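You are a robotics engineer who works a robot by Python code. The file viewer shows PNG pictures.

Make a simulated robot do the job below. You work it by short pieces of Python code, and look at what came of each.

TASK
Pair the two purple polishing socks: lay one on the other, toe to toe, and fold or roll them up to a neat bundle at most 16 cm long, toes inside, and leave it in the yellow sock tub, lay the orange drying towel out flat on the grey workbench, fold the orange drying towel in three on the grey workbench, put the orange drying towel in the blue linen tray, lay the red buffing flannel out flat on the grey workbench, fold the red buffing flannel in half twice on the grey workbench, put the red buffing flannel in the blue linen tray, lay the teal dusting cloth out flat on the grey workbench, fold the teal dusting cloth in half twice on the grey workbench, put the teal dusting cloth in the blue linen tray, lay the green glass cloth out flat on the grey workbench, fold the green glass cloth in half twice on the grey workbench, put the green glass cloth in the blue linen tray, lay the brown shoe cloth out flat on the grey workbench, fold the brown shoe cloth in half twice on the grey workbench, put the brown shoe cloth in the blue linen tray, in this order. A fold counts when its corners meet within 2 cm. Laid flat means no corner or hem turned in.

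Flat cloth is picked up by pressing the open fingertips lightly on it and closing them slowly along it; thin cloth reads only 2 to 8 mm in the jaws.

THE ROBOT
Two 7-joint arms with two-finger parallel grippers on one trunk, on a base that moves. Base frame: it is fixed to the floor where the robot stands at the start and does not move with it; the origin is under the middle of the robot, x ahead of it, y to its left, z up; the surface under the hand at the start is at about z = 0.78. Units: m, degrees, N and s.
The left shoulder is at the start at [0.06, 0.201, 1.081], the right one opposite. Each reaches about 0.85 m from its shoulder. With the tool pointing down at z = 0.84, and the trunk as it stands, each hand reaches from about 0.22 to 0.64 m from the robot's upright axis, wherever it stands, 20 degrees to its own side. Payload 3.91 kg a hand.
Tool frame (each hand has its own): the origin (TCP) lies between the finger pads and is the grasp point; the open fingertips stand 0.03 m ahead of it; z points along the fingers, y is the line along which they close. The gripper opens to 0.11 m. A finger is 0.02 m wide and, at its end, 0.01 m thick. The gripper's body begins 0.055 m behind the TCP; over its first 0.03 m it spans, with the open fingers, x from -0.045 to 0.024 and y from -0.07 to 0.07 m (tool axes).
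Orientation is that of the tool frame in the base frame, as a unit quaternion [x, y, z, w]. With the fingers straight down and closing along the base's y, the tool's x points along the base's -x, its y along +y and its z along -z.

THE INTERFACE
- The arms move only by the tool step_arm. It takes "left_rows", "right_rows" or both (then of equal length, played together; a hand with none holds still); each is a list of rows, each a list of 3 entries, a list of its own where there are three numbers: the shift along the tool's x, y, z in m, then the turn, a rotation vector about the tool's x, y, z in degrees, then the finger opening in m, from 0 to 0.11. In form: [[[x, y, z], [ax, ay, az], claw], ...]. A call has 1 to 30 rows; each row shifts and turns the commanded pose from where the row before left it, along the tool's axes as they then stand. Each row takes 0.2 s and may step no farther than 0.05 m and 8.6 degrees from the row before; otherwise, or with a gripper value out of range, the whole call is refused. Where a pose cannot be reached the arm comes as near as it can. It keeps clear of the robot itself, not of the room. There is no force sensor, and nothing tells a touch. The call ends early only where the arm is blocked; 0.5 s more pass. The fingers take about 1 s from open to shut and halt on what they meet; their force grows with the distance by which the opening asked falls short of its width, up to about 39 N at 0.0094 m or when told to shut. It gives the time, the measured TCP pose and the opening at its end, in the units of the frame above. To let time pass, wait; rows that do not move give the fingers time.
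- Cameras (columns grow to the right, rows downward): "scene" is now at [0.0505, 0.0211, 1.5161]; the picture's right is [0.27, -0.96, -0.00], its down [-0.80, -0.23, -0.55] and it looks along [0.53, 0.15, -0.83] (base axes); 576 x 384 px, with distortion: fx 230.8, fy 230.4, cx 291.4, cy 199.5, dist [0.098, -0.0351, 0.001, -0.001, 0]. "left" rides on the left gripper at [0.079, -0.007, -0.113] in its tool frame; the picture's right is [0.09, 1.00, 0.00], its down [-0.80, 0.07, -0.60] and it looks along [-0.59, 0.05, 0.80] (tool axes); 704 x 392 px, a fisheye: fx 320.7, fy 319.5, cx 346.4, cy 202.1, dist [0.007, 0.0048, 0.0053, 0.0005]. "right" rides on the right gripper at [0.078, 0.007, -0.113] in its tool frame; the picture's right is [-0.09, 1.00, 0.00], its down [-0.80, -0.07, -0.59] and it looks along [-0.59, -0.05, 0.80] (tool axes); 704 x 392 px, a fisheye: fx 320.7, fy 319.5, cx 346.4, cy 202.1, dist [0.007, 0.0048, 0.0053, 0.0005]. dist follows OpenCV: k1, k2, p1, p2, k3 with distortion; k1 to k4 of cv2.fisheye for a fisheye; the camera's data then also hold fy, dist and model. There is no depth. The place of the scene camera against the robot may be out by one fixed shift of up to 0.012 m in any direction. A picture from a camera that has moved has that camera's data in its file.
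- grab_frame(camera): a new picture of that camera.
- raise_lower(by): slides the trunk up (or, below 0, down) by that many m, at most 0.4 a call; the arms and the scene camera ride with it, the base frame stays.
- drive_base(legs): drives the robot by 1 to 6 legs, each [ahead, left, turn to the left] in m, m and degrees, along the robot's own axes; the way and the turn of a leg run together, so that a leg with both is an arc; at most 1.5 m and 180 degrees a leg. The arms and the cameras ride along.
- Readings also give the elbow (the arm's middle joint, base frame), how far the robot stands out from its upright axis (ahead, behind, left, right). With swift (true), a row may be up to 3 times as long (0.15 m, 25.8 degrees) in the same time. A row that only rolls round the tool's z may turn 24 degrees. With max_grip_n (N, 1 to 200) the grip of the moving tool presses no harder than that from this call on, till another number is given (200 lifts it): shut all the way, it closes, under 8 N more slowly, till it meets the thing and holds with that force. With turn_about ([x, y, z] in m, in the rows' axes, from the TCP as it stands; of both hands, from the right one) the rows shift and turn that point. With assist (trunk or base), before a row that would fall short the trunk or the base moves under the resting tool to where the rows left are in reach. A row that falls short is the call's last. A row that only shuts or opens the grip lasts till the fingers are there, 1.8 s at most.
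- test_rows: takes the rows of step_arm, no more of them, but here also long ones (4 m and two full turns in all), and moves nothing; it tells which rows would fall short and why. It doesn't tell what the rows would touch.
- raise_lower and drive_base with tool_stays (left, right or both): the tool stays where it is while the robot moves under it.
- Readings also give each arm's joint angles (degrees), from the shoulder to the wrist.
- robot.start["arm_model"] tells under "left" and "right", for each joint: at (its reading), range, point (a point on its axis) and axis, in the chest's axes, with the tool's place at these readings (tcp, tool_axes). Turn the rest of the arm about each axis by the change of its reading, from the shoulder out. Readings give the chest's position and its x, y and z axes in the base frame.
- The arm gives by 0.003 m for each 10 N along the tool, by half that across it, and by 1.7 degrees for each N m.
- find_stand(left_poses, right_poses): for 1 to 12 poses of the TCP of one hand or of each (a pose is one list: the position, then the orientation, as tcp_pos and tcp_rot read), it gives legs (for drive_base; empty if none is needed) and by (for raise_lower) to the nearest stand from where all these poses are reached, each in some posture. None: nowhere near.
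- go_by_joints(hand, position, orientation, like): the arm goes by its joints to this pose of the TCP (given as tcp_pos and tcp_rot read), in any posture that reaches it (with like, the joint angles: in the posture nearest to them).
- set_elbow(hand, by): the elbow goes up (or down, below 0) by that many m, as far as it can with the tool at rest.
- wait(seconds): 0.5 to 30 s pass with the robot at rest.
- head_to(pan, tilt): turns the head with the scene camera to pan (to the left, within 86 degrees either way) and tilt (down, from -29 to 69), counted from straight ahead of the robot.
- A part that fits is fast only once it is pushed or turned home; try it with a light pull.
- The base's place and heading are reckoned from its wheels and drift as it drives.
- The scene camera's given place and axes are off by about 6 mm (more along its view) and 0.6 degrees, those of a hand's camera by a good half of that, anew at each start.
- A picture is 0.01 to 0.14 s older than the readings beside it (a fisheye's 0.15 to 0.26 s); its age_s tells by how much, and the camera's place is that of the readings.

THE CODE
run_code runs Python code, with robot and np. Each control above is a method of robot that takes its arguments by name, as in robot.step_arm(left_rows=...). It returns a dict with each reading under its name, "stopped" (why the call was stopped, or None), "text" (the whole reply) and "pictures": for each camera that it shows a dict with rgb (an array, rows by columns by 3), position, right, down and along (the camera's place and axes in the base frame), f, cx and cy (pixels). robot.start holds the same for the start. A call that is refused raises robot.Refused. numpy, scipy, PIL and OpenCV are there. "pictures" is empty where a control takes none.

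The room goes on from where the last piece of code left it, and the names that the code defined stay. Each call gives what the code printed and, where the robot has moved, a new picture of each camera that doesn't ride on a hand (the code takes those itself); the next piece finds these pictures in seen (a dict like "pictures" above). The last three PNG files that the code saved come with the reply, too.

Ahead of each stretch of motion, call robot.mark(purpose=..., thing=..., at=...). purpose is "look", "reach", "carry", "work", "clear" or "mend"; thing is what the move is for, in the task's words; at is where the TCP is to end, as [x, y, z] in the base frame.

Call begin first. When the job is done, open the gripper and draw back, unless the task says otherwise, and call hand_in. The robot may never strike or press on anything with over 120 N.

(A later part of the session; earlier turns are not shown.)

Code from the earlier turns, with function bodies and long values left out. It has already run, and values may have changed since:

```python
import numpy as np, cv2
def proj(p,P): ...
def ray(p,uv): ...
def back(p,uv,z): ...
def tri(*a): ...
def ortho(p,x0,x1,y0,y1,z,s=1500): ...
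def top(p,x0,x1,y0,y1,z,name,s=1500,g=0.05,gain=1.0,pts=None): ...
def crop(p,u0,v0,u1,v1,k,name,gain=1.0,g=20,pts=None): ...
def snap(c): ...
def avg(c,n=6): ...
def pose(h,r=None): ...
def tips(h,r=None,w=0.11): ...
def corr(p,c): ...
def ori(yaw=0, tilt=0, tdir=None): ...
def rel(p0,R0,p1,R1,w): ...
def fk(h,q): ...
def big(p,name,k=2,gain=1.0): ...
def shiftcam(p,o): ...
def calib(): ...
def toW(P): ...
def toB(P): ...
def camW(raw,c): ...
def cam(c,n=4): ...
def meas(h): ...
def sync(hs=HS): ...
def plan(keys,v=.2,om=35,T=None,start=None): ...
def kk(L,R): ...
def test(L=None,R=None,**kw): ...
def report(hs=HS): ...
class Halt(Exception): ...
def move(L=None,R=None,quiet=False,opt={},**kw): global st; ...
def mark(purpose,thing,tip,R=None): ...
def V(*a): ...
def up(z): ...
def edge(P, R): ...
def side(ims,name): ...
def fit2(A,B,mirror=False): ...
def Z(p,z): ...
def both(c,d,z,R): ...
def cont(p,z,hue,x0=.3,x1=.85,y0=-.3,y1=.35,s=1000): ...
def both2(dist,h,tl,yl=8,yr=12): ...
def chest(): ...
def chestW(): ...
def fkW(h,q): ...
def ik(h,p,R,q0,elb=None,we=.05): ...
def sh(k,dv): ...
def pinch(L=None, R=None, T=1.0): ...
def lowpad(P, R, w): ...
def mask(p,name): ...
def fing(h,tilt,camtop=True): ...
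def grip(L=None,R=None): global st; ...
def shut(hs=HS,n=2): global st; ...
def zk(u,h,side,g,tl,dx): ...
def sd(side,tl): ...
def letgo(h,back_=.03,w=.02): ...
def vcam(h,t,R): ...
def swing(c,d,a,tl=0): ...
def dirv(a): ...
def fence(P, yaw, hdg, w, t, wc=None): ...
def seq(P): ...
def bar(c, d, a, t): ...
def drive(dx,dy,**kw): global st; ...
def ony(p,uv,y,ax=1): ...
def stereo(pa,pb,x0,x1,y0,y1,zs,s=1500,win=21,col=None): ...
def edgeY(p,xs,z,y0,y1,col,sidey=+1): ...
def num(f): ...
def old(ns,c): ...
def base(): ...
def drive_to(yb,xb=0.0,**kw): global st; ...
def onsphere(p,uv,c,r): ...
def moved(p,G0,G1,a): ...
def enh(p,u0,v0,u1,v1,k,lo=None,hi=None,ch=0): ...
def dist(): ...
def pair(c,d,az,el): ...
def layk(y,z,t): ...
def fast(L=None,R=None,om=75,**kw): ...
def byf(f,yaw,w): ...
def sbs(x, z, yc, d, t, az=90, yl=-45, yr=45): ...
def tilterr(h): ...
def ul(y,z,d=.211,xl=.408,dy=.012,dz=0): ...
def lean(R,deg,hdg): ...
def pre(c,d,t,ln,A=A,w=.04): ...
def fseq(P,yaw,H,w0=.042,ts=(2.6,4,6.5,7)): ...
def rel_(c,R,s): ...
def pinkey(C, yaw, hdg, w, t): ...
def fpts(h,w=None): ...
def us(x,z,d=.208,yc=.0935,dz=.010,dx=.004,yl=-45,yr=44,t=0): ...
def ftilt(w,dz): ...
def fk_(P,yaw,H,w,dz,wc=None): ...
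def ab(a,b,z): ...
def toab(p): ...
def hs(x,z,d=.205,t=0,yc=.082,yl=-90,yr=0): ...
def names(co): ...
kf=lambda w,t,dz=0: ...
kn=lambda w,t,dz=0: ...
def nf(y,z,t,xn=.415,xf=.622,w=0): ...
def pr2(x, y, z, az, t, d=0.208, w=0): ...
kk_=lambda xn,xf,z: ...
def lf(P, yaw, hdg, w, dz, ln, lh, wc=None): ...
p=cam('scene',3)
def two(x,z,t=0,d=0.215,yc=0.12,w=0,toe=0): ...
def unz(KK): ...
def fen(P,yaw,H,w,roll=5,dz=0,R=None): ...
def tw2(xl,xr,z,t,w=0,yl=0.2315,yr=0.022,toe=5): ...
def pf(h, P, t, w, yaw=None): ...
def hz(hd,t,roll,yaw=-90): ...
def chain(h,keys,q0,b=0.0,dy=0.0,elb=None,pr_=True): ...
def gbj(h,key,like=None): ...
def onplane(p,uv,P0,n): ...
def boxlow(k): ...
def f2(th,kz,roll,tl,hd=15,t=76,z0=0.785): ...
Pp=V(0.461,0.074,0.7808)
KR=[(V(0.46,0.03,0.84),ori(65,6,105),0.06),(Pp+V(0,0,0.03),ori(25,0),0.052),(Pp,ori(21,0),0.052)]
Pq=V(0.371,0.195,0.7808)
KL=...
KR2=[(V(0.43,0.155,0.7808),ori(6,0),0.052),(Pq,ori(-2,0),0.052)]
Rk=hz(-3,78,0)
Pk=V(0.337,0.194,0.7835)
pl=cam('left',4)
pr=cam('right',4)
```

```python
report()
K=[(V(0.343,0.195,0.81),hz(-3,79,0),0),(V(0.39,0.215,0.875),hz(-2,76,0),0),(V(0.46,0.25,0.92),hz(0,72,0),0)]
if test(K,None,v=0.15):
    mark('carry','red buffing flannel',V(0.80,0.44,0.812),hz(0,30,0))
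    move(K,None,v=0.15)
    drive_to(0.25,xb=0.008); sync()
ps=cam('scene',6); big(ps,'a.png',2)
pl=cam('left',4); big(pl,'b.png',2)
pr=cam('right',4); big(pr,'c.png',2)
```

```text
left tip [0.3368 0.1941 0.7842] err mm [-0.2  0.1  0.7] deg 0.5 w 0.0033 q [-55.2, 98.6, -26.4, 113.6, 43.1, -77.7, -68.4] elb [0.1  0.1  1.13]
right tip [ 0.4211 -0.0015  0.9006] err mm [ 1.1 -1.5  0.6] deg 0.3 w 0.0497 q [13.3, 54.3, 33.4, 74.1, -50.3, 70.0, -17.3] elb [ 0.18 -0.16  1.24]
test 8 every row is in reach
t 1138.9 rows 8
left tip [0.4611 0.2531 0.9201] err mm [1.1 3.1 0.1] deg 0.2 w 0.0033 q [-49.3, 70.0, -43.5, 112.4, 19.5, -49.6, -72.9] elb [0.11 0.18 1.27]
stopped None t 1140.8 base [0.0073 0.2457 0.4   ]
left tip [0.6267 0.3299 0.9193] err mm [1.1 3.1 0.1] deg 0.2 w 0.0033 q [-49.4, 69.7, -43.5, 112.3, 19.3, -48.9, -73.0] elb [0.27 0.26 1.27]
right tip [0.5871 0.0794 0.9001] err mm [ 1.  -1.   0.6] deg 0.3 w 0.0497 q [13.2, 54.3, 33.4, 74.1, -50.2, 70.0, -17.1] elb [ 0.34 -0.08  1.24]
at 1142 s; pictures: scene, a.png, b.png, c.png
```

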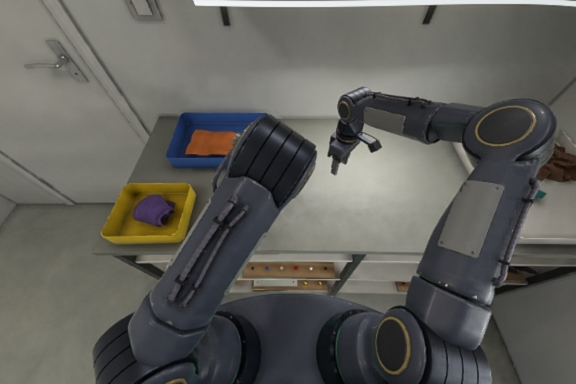

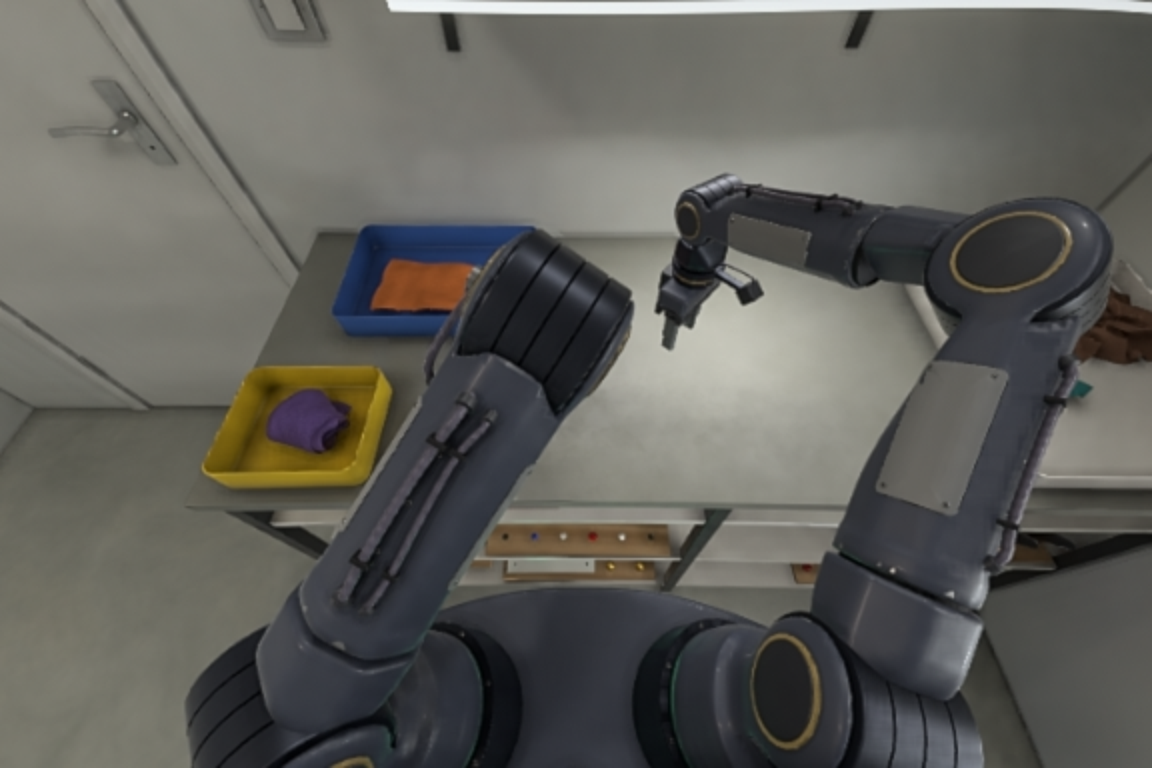

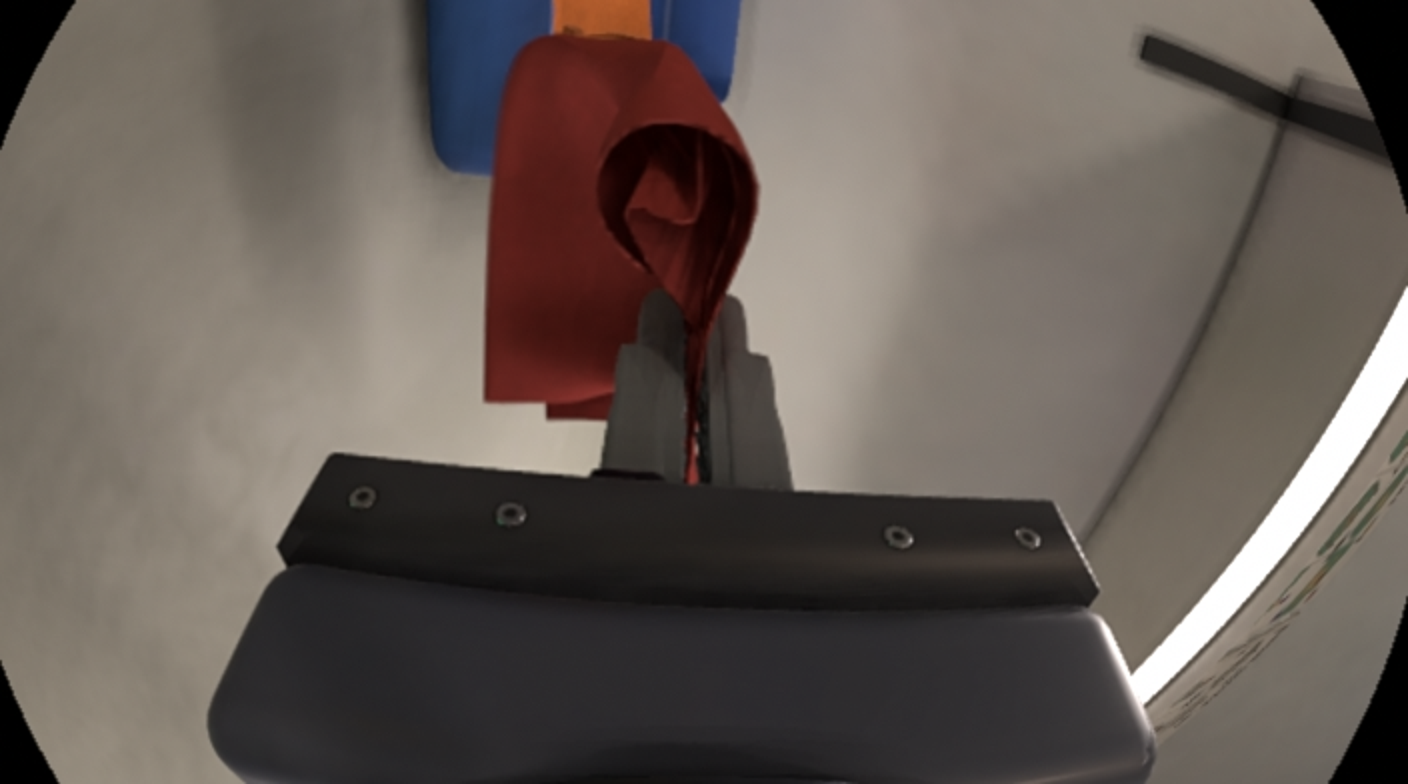

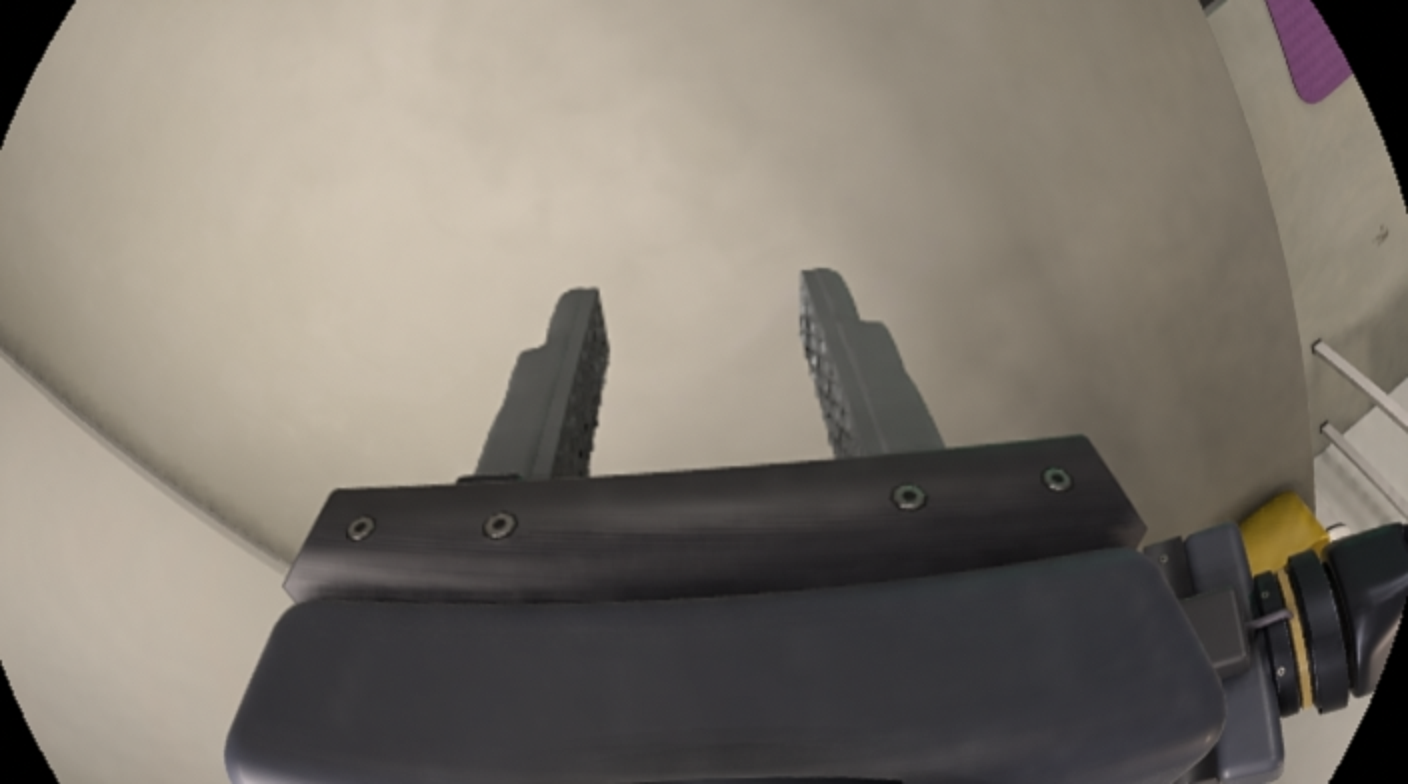

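```python
K1=[(V(0.72,0.39,0.945),hz(0,68,0),0),(V(0.82,0.438,0.93),hz(0,64,0),0),(V(0.842,0.44,0.892),hz(0,59,0),0)]
K2=[(V(0.832,0.44,0.856),hz(0,48,0),0),(V(0.814,0.44,0.829),hz(0,37,0),0),(V(0.799,0.44,0.813),hz(0,29,0),0)]
if test(K1+K2,None,v=0.15): move(K1,None,v=0.15)
ps=cam('scene',6); crop(ps,160,90,300,190,8,'a.png',gain=1.2)
pl=cam('left',4); big(pl,'b.png',2)
```

```text
test 15 every row is in reach
t 1145.3 rows 11
left tip [0.8414 0.4416 0.8924] err mm [-0.6  1.6  0.4] deg 0.3 w 0.0033 q [-10.4, 72.0, -26.7, 56.5, -19.6, -5.5, -65.1] elb [0.38 0.43 1.2 ]
at 1146 s; pictures: scene, a.png, b.png
```

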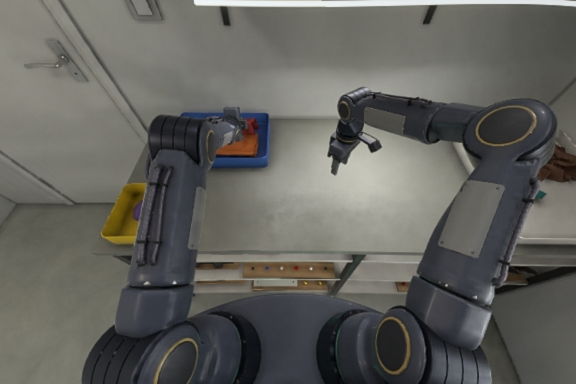

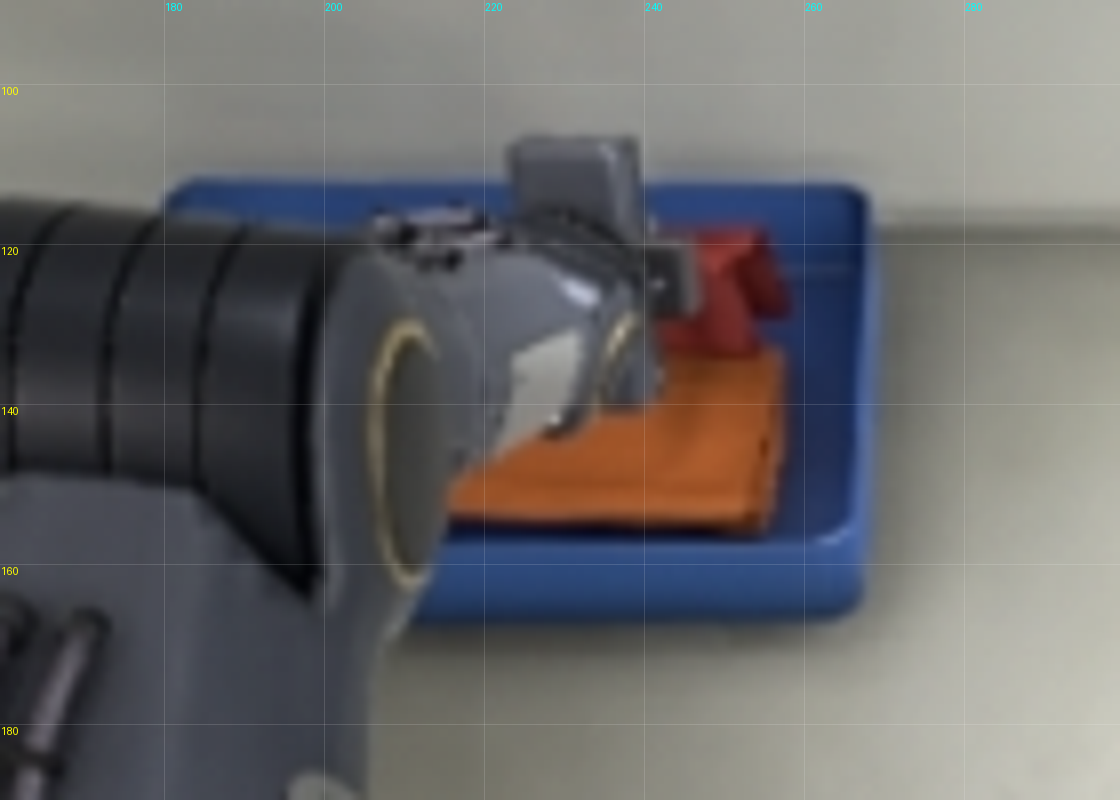

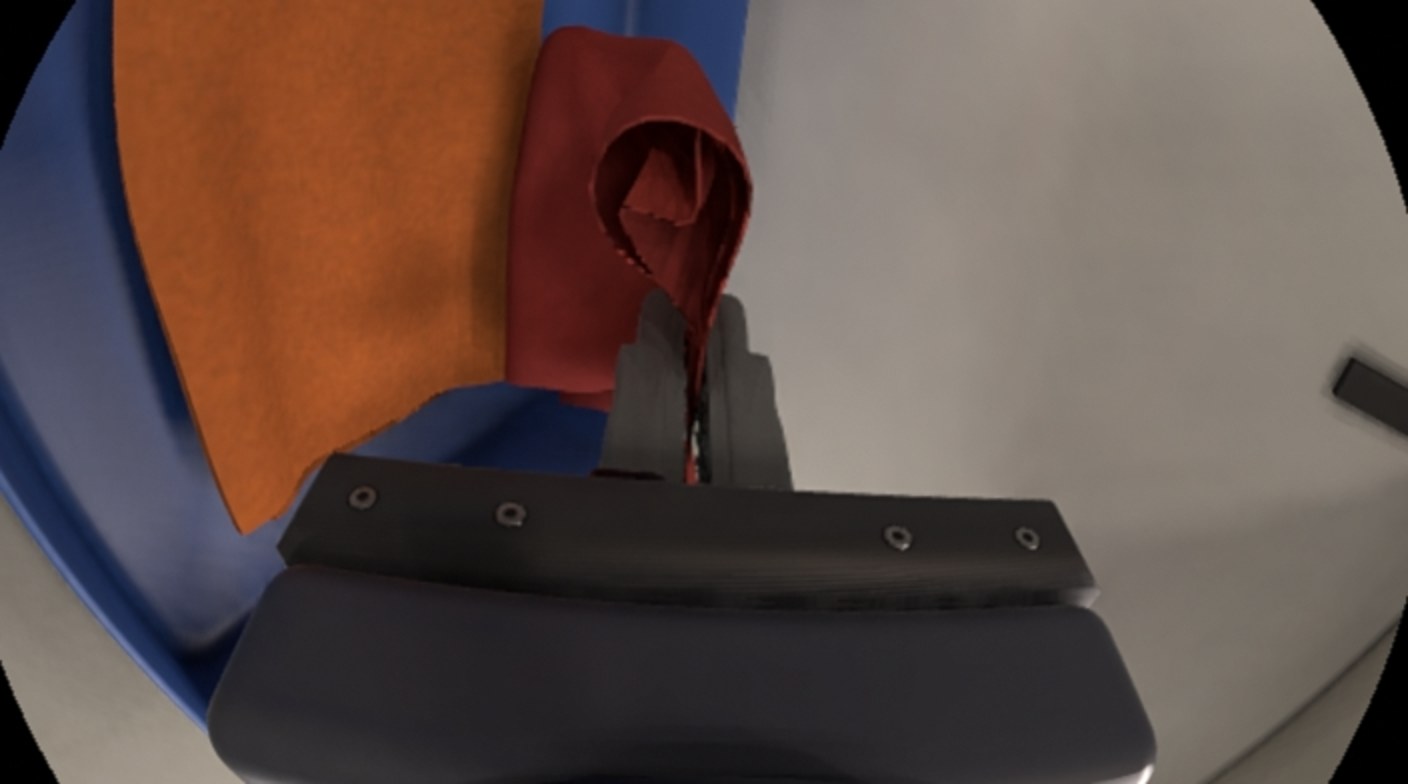

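```python
import inspect
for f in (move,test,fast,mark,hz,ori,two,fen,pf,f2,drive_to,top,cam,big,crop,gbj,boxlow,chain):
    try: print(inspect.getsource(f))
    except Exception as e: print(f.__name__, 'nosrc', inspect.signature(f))
print(K2)
report()
p=cam('scene','s'); big(p,'a.png',2)
p=cam('left','l'); big(p,'b.png',1.5)
p=cam('right','r'); big(p,'c.png',1.5)
```

```text
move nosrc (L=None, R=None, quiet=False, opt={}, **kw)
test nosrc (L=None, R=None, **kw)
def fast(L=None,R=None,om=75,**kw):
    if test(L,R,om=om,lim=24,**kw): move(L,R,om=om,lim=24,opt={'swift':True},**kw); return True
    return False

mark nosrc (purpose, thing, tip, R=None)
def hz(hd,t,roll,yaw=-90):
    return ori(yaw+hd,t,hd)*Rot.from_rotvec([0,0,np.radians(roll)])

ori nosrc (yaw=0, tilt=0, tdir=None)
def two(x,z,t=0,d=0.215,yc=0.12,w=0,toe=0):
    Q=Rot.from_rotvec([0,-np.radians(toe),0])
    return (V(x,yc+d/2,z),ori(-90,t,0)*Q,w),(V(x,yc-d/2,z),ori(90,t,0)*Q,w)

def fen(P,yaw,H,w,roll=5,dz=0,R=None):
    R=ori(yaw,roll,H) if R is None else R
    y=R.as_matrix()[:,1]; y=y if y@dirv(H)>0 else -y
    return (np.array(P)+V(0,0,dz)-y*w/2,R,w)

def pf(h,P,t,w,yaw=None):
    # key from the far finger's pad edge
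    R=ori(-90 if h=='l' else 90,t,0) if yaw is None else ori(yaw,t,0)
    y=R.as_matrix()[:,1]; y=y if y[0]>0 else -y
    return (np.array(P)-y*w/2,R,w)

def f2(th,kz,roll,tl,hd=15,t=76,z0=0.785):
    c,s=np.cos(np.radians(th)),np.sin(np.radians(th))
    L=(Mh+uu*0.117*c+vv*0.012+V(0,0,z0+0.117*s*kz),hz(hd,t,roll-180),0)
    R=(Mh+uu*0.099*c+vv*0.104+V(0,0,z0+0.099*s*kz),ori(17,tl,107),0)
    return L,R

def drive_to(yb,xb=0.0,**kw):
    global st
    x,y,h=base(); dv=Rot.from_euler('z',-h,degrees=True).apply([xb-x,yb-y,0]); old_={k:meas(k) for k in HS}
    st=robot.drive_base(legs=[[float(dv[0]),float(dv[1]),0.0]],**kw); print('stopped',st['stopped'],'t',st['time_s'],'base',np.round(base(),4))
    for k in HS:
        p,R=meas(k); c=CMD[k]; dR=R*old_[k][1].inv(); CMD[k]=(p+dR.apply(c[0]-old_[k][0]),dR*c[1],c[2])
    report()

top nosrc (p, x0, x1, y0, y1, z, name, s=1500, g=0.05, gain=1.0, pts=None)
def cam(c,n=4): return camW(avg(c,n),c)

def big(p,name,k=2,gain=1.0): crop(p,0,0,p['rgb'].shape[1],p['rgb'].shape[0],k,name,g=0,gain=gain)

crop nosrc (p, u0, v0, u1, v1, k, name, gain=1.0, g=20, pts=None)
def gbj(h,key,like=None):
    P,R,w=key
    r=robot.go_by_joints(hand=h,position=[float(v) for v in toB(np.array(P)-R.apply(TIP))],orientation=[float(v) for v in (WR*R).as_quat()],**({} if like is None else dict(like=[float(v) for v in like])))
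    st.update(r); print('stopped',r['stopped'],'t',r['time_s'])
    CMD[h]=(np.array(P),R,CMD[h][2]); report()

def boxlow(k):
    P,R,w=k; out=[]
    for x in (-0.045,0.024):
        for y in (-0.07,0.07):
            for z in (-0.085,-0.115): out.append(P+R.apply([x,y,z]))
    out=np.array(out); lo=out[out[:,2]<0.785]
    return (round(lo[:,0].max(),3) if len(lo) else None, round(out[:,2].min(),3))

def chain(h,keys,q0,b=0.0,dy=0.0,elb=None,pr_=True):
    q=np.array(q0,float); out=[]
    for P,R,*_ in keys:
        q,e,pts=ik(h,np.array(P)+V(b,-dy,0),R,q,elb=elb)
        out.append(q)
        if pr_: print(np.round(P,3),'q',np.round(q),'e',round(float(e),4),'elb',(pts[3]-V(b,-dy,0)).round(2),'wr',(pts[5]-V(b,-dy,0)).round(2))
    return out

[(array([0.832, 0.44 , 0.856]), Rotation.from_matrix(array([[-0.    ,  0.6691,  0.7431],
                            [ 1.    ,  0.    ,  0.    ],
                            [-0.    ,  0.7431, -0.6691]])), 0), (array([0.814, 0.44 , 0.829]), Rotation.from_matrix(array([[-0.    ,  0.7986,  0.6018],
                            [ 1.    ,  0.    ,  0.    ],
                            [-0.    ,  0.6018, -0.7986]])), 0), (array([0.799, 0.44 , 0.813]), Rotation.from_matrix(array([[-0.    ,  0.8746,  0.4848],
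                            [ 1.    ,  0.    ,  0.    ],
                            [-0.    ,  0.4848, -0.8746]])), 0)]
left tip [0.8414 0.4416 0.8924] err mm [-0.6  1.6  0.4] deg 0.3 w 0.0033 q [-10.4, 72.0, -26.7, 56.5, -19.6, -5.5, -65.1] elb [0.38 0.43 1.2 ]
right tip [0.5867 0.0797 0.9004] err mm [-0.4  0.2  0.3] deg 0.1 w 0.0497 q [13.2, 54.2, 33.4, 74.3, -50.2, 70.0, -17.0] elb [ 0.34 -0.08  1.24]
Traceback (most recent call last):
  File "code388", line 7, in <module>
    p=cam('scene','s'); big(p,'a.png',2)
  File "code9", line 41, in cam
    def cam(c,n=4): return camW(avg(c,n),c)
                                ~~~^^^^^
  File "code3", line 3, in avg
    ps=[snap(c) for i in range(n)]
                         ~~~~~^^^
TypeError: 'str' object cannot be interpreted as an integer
at 1146 s; pictures: none, as the robot has not moved
```

```python
p=cam('scene',4); big(p,'a.png',2)
p=cam('left',4); big(p,'b.png',1.5)
p=cam('right',4); big(p,'c.png',1.5)
```

```text
at 1146 s; pictures: a.png, b.png, c.png
```

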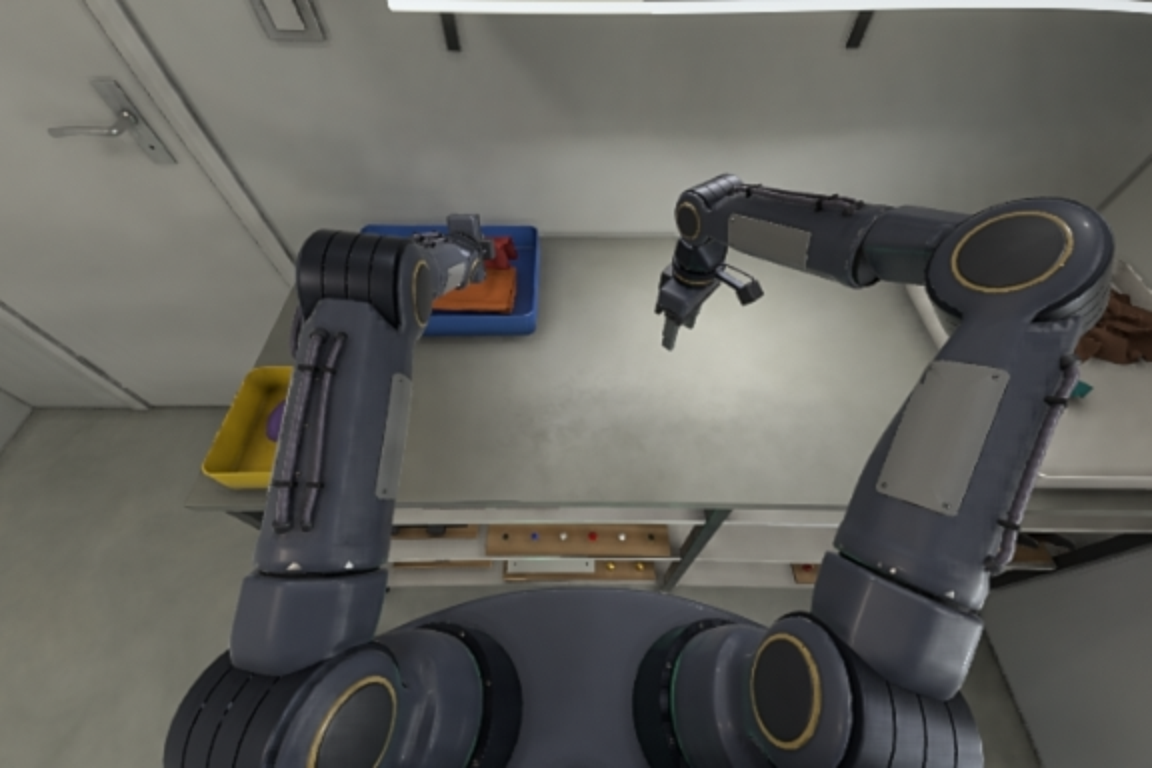

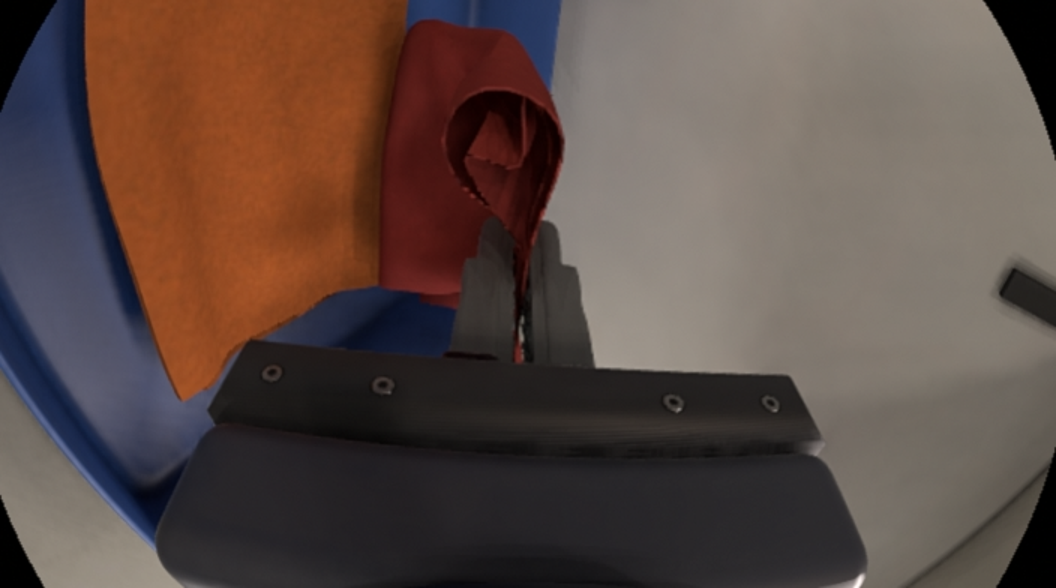

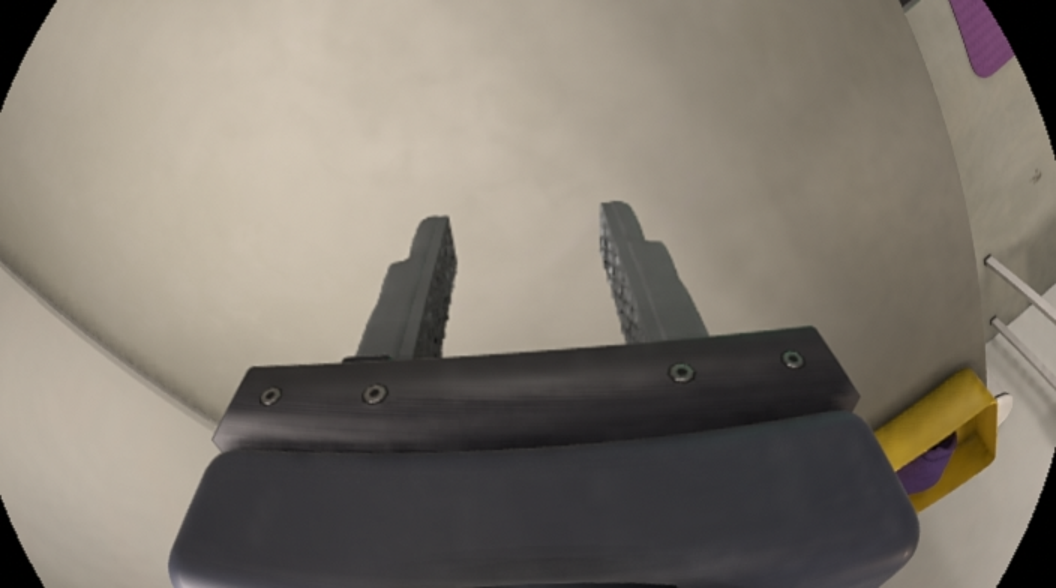

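```python
mark('carry','red buffing flannel',K2[-1][0],K2[-1][1])
if test(K2,None,v=0.06,om=25):
    move(K2,None,v=0.06,om=25)
p=cam('scene',4); crop(p,160,90,300,190,7,'a.png')
p=cam('left',4); big(p,'b.png',1.5,gain=1.5)
```

```text
test 9 every row is in reach
t 1147.9 rows 9
left tip [0.7983 0.4387 0.8154] err mm [-0.7 -1.3  2.4] deg 0.3 w 0.0033 q [-0.5, 77.3, -4.2, 37.8, -22.5, 36.7, -80.2] elb [0.4  0.47 1.15]
at 1148 s; pictures: scene, a.png, b.png
```

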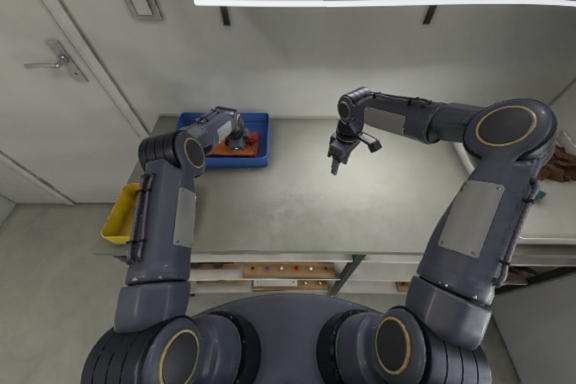

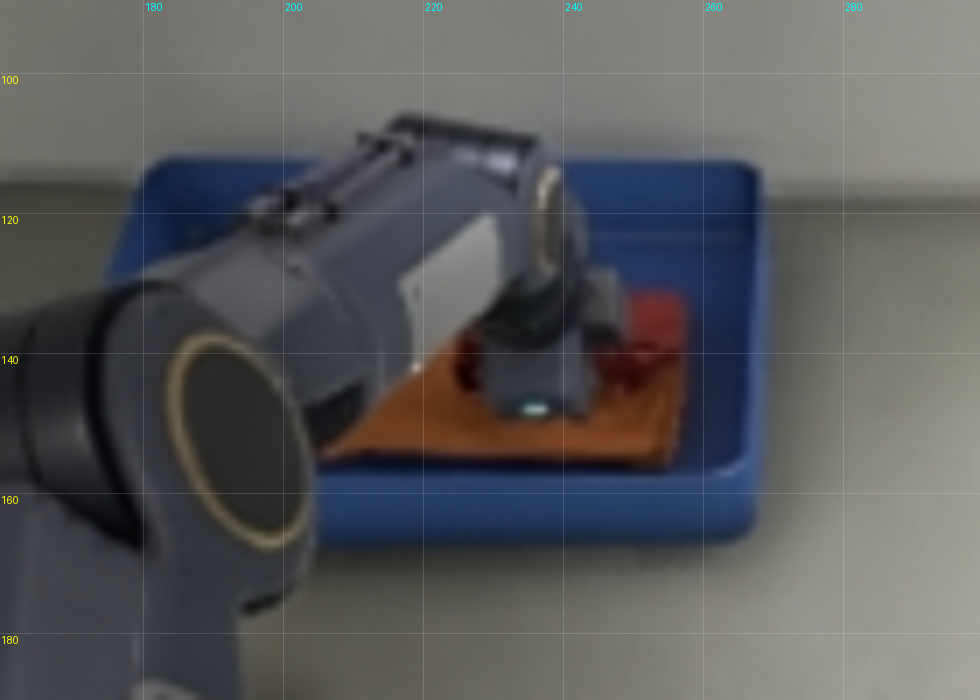

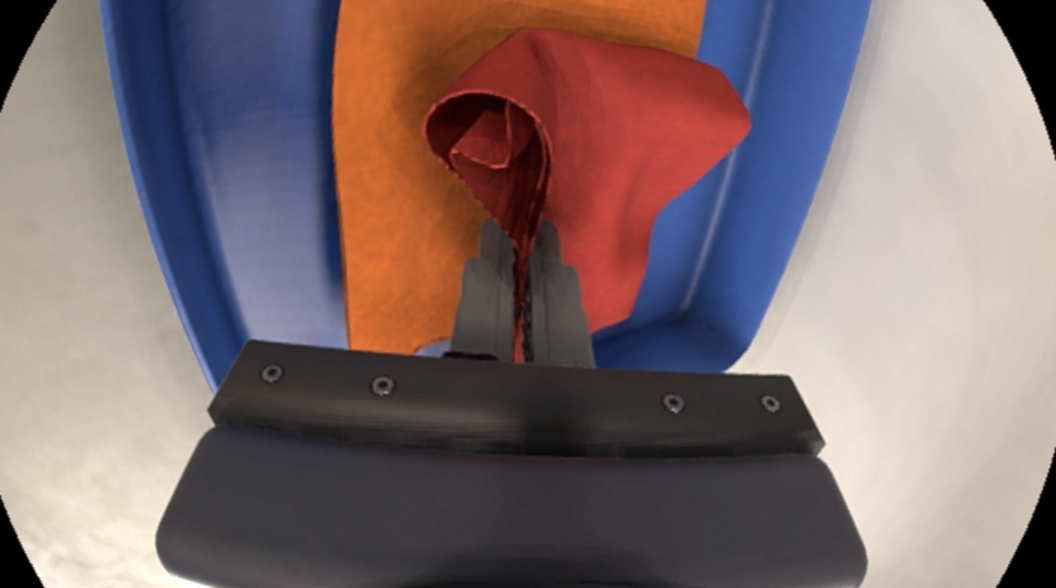

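```python
K=[(V(0.799,0.44,0.813),hz(0,29,0),0.018)]
K3=[(V(0.782,0.44,0.835),hz(0,29,0),0.022),(V(0.757,0.44,0.865),hz(0,29,0),0.025),(V(0.73,0.43,0.905),hz(0,27,0),0.03)]
mark('clear','red buffing flannel',K3[-1][0],K3[-1][1])
if test(K+K3,None,v=0.06,om=25):
    move(K,None,T=[0.8]); move(K3,None,v=0.06,om=25)
p=cam('scene',4); crop(p,160,90,300,190,7,'a.png')
p=cam('left',4); big(p,'b.png',1.5,gain=1.5)
```

```text
test 12 every row is in reach
t 1149.8 rows 6
left tip [0.7974 0.4388 0.8128] err mm [-1.6 -1.2 -0.2] deg 0.3 w 0.0178 q [-0.5, 77.5, -4.2, 37.4, -22.5, 37.1, -80.2] elb [0.4  0.47 1.15]
t 1152.5 rows 11
left tip [0.7297 0.4305 0.9048] err mm [-0.3  0.5 -0.2] deg 0.3 w 0.0297 q [-6.9, 56.9, -7.2, 63.4, -23.9, 35.3, -74.2] elb [0.35 0.48 1.26]
at 1153 s; pictures: scene, a.png, b.png
```

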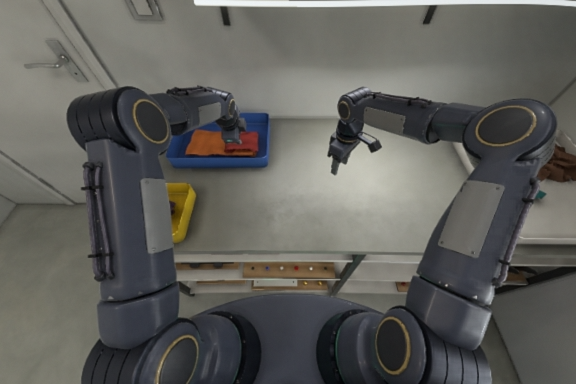

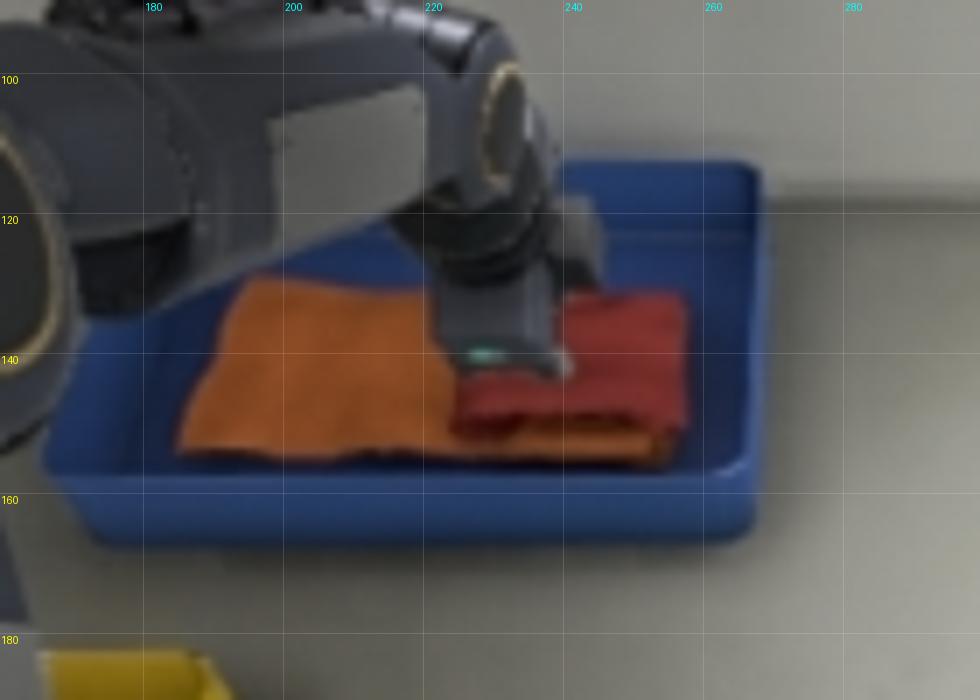

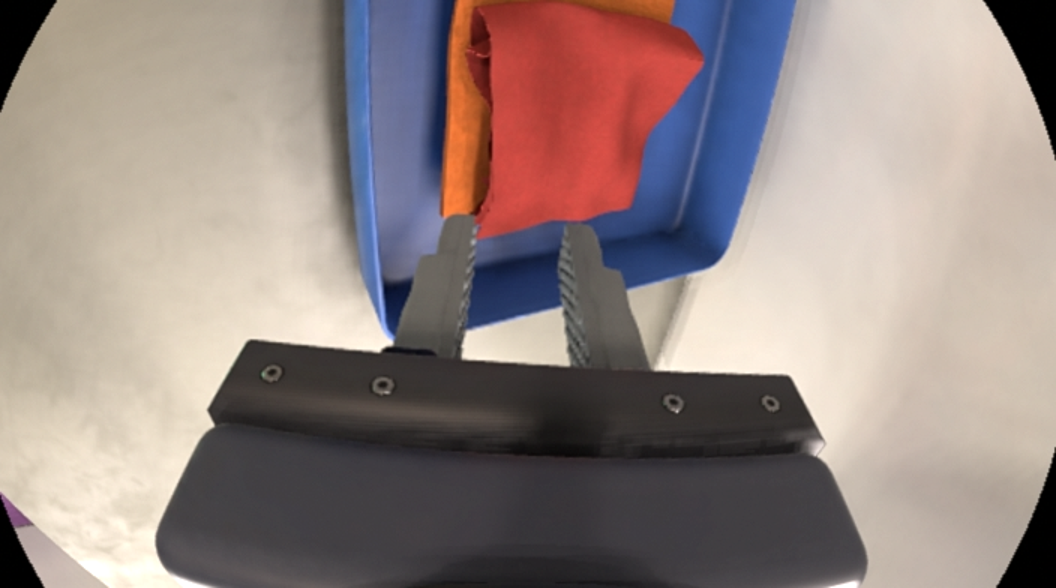

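```python
pl=cam('left',8); crop(pl,280,0,480,180,6,'a.png',gain=1.2)
top(pl,0.72,0.95,0.33,0.56,0.80,'b.png',s=4000,g=0.02,gain=1.2)
ps=cam('scene',10); top(ps,0.68,0.98,0.32,0.72,0.80,'c.png',s=2500,g=0.05,gain=1.4)
```

```text
at 1153 s; pictures: a.png, b.png, c.png
```

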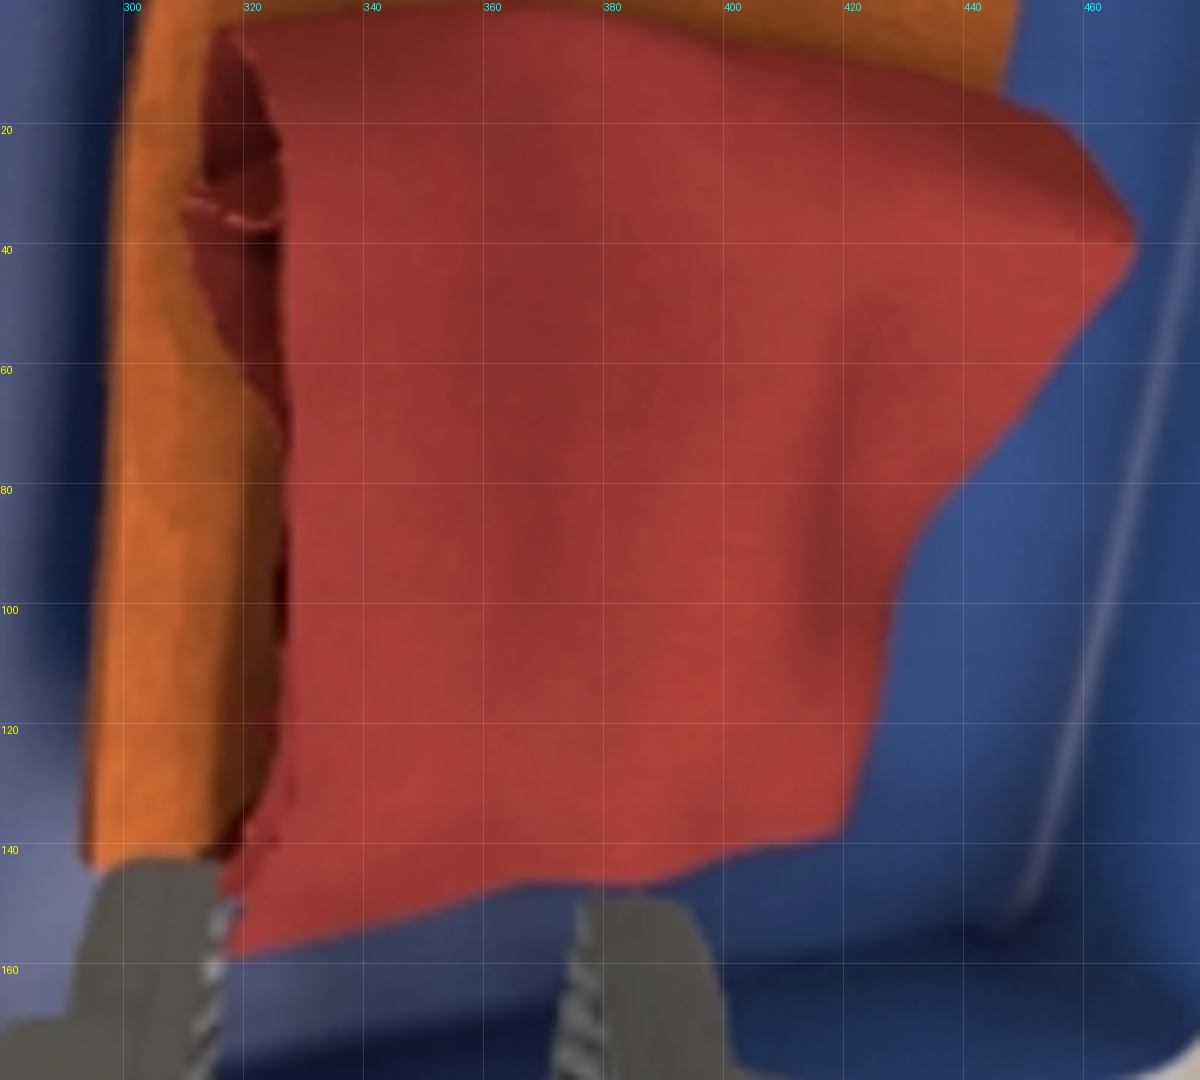

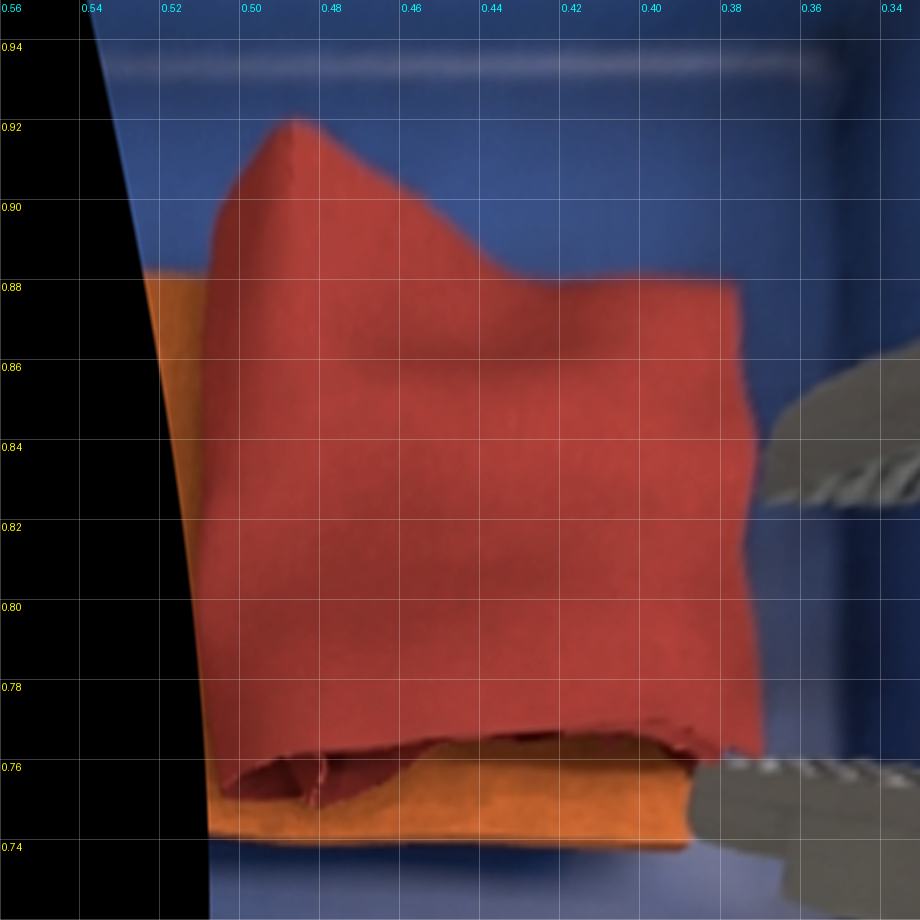

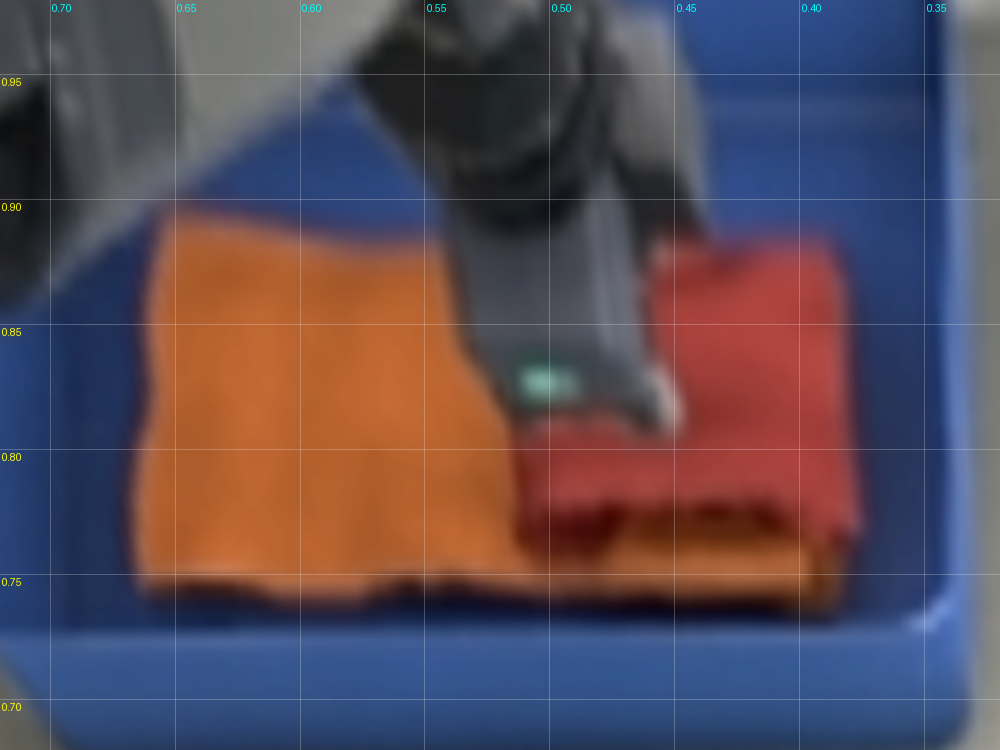

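```python
K=[(V(0.755,0.39,0.895),ori(-45,32,0),0.05),(V(0.775,0.365,0.875),ori(10,38,0),0.06)]
mark('look','red buffing flannel',K[-1][0],K[-1][1])
# camera place
for k in K: print(k[0]+k[1].apply([0.079,-0.007,-0.143]), boxlow(k))
if test(K,None):
    move(K,None)
pl2=cam('left',8); big(pl2,'a.png',1.5,gain=1.2)
uv=proj(pl2,V(0.76,0.38,0.80)); print(uv)
uv=np.array(uv).ravel()
crop(pl2,int(uv[0])-70,max(0,int(uv[1])-50),int(uv[0])+60,int(uv[1])+45,9,'b.png',gain=1.3,g=10)
```

```text
[0.6277 0.4409 0.984 ] (None, np.float64(0.932))
[0.6266 0.3444 0.9405] (None, np.float64(0.92))
test 16 every row is in reach
t 1157.3 rows 16
left tip [0.7748 0.3638 0.8751] err mm [-0.2 -1.2  0.1] deg 0.4 w 0.0598 q [-22.0, 70.0, -31.5, 59.3, 7.3, 19.5, 16.0] elb [0.36 0.38 1.23]
[397.6689  48.5576]
at 1157 s; pictures: scene, a.png, b.png
```

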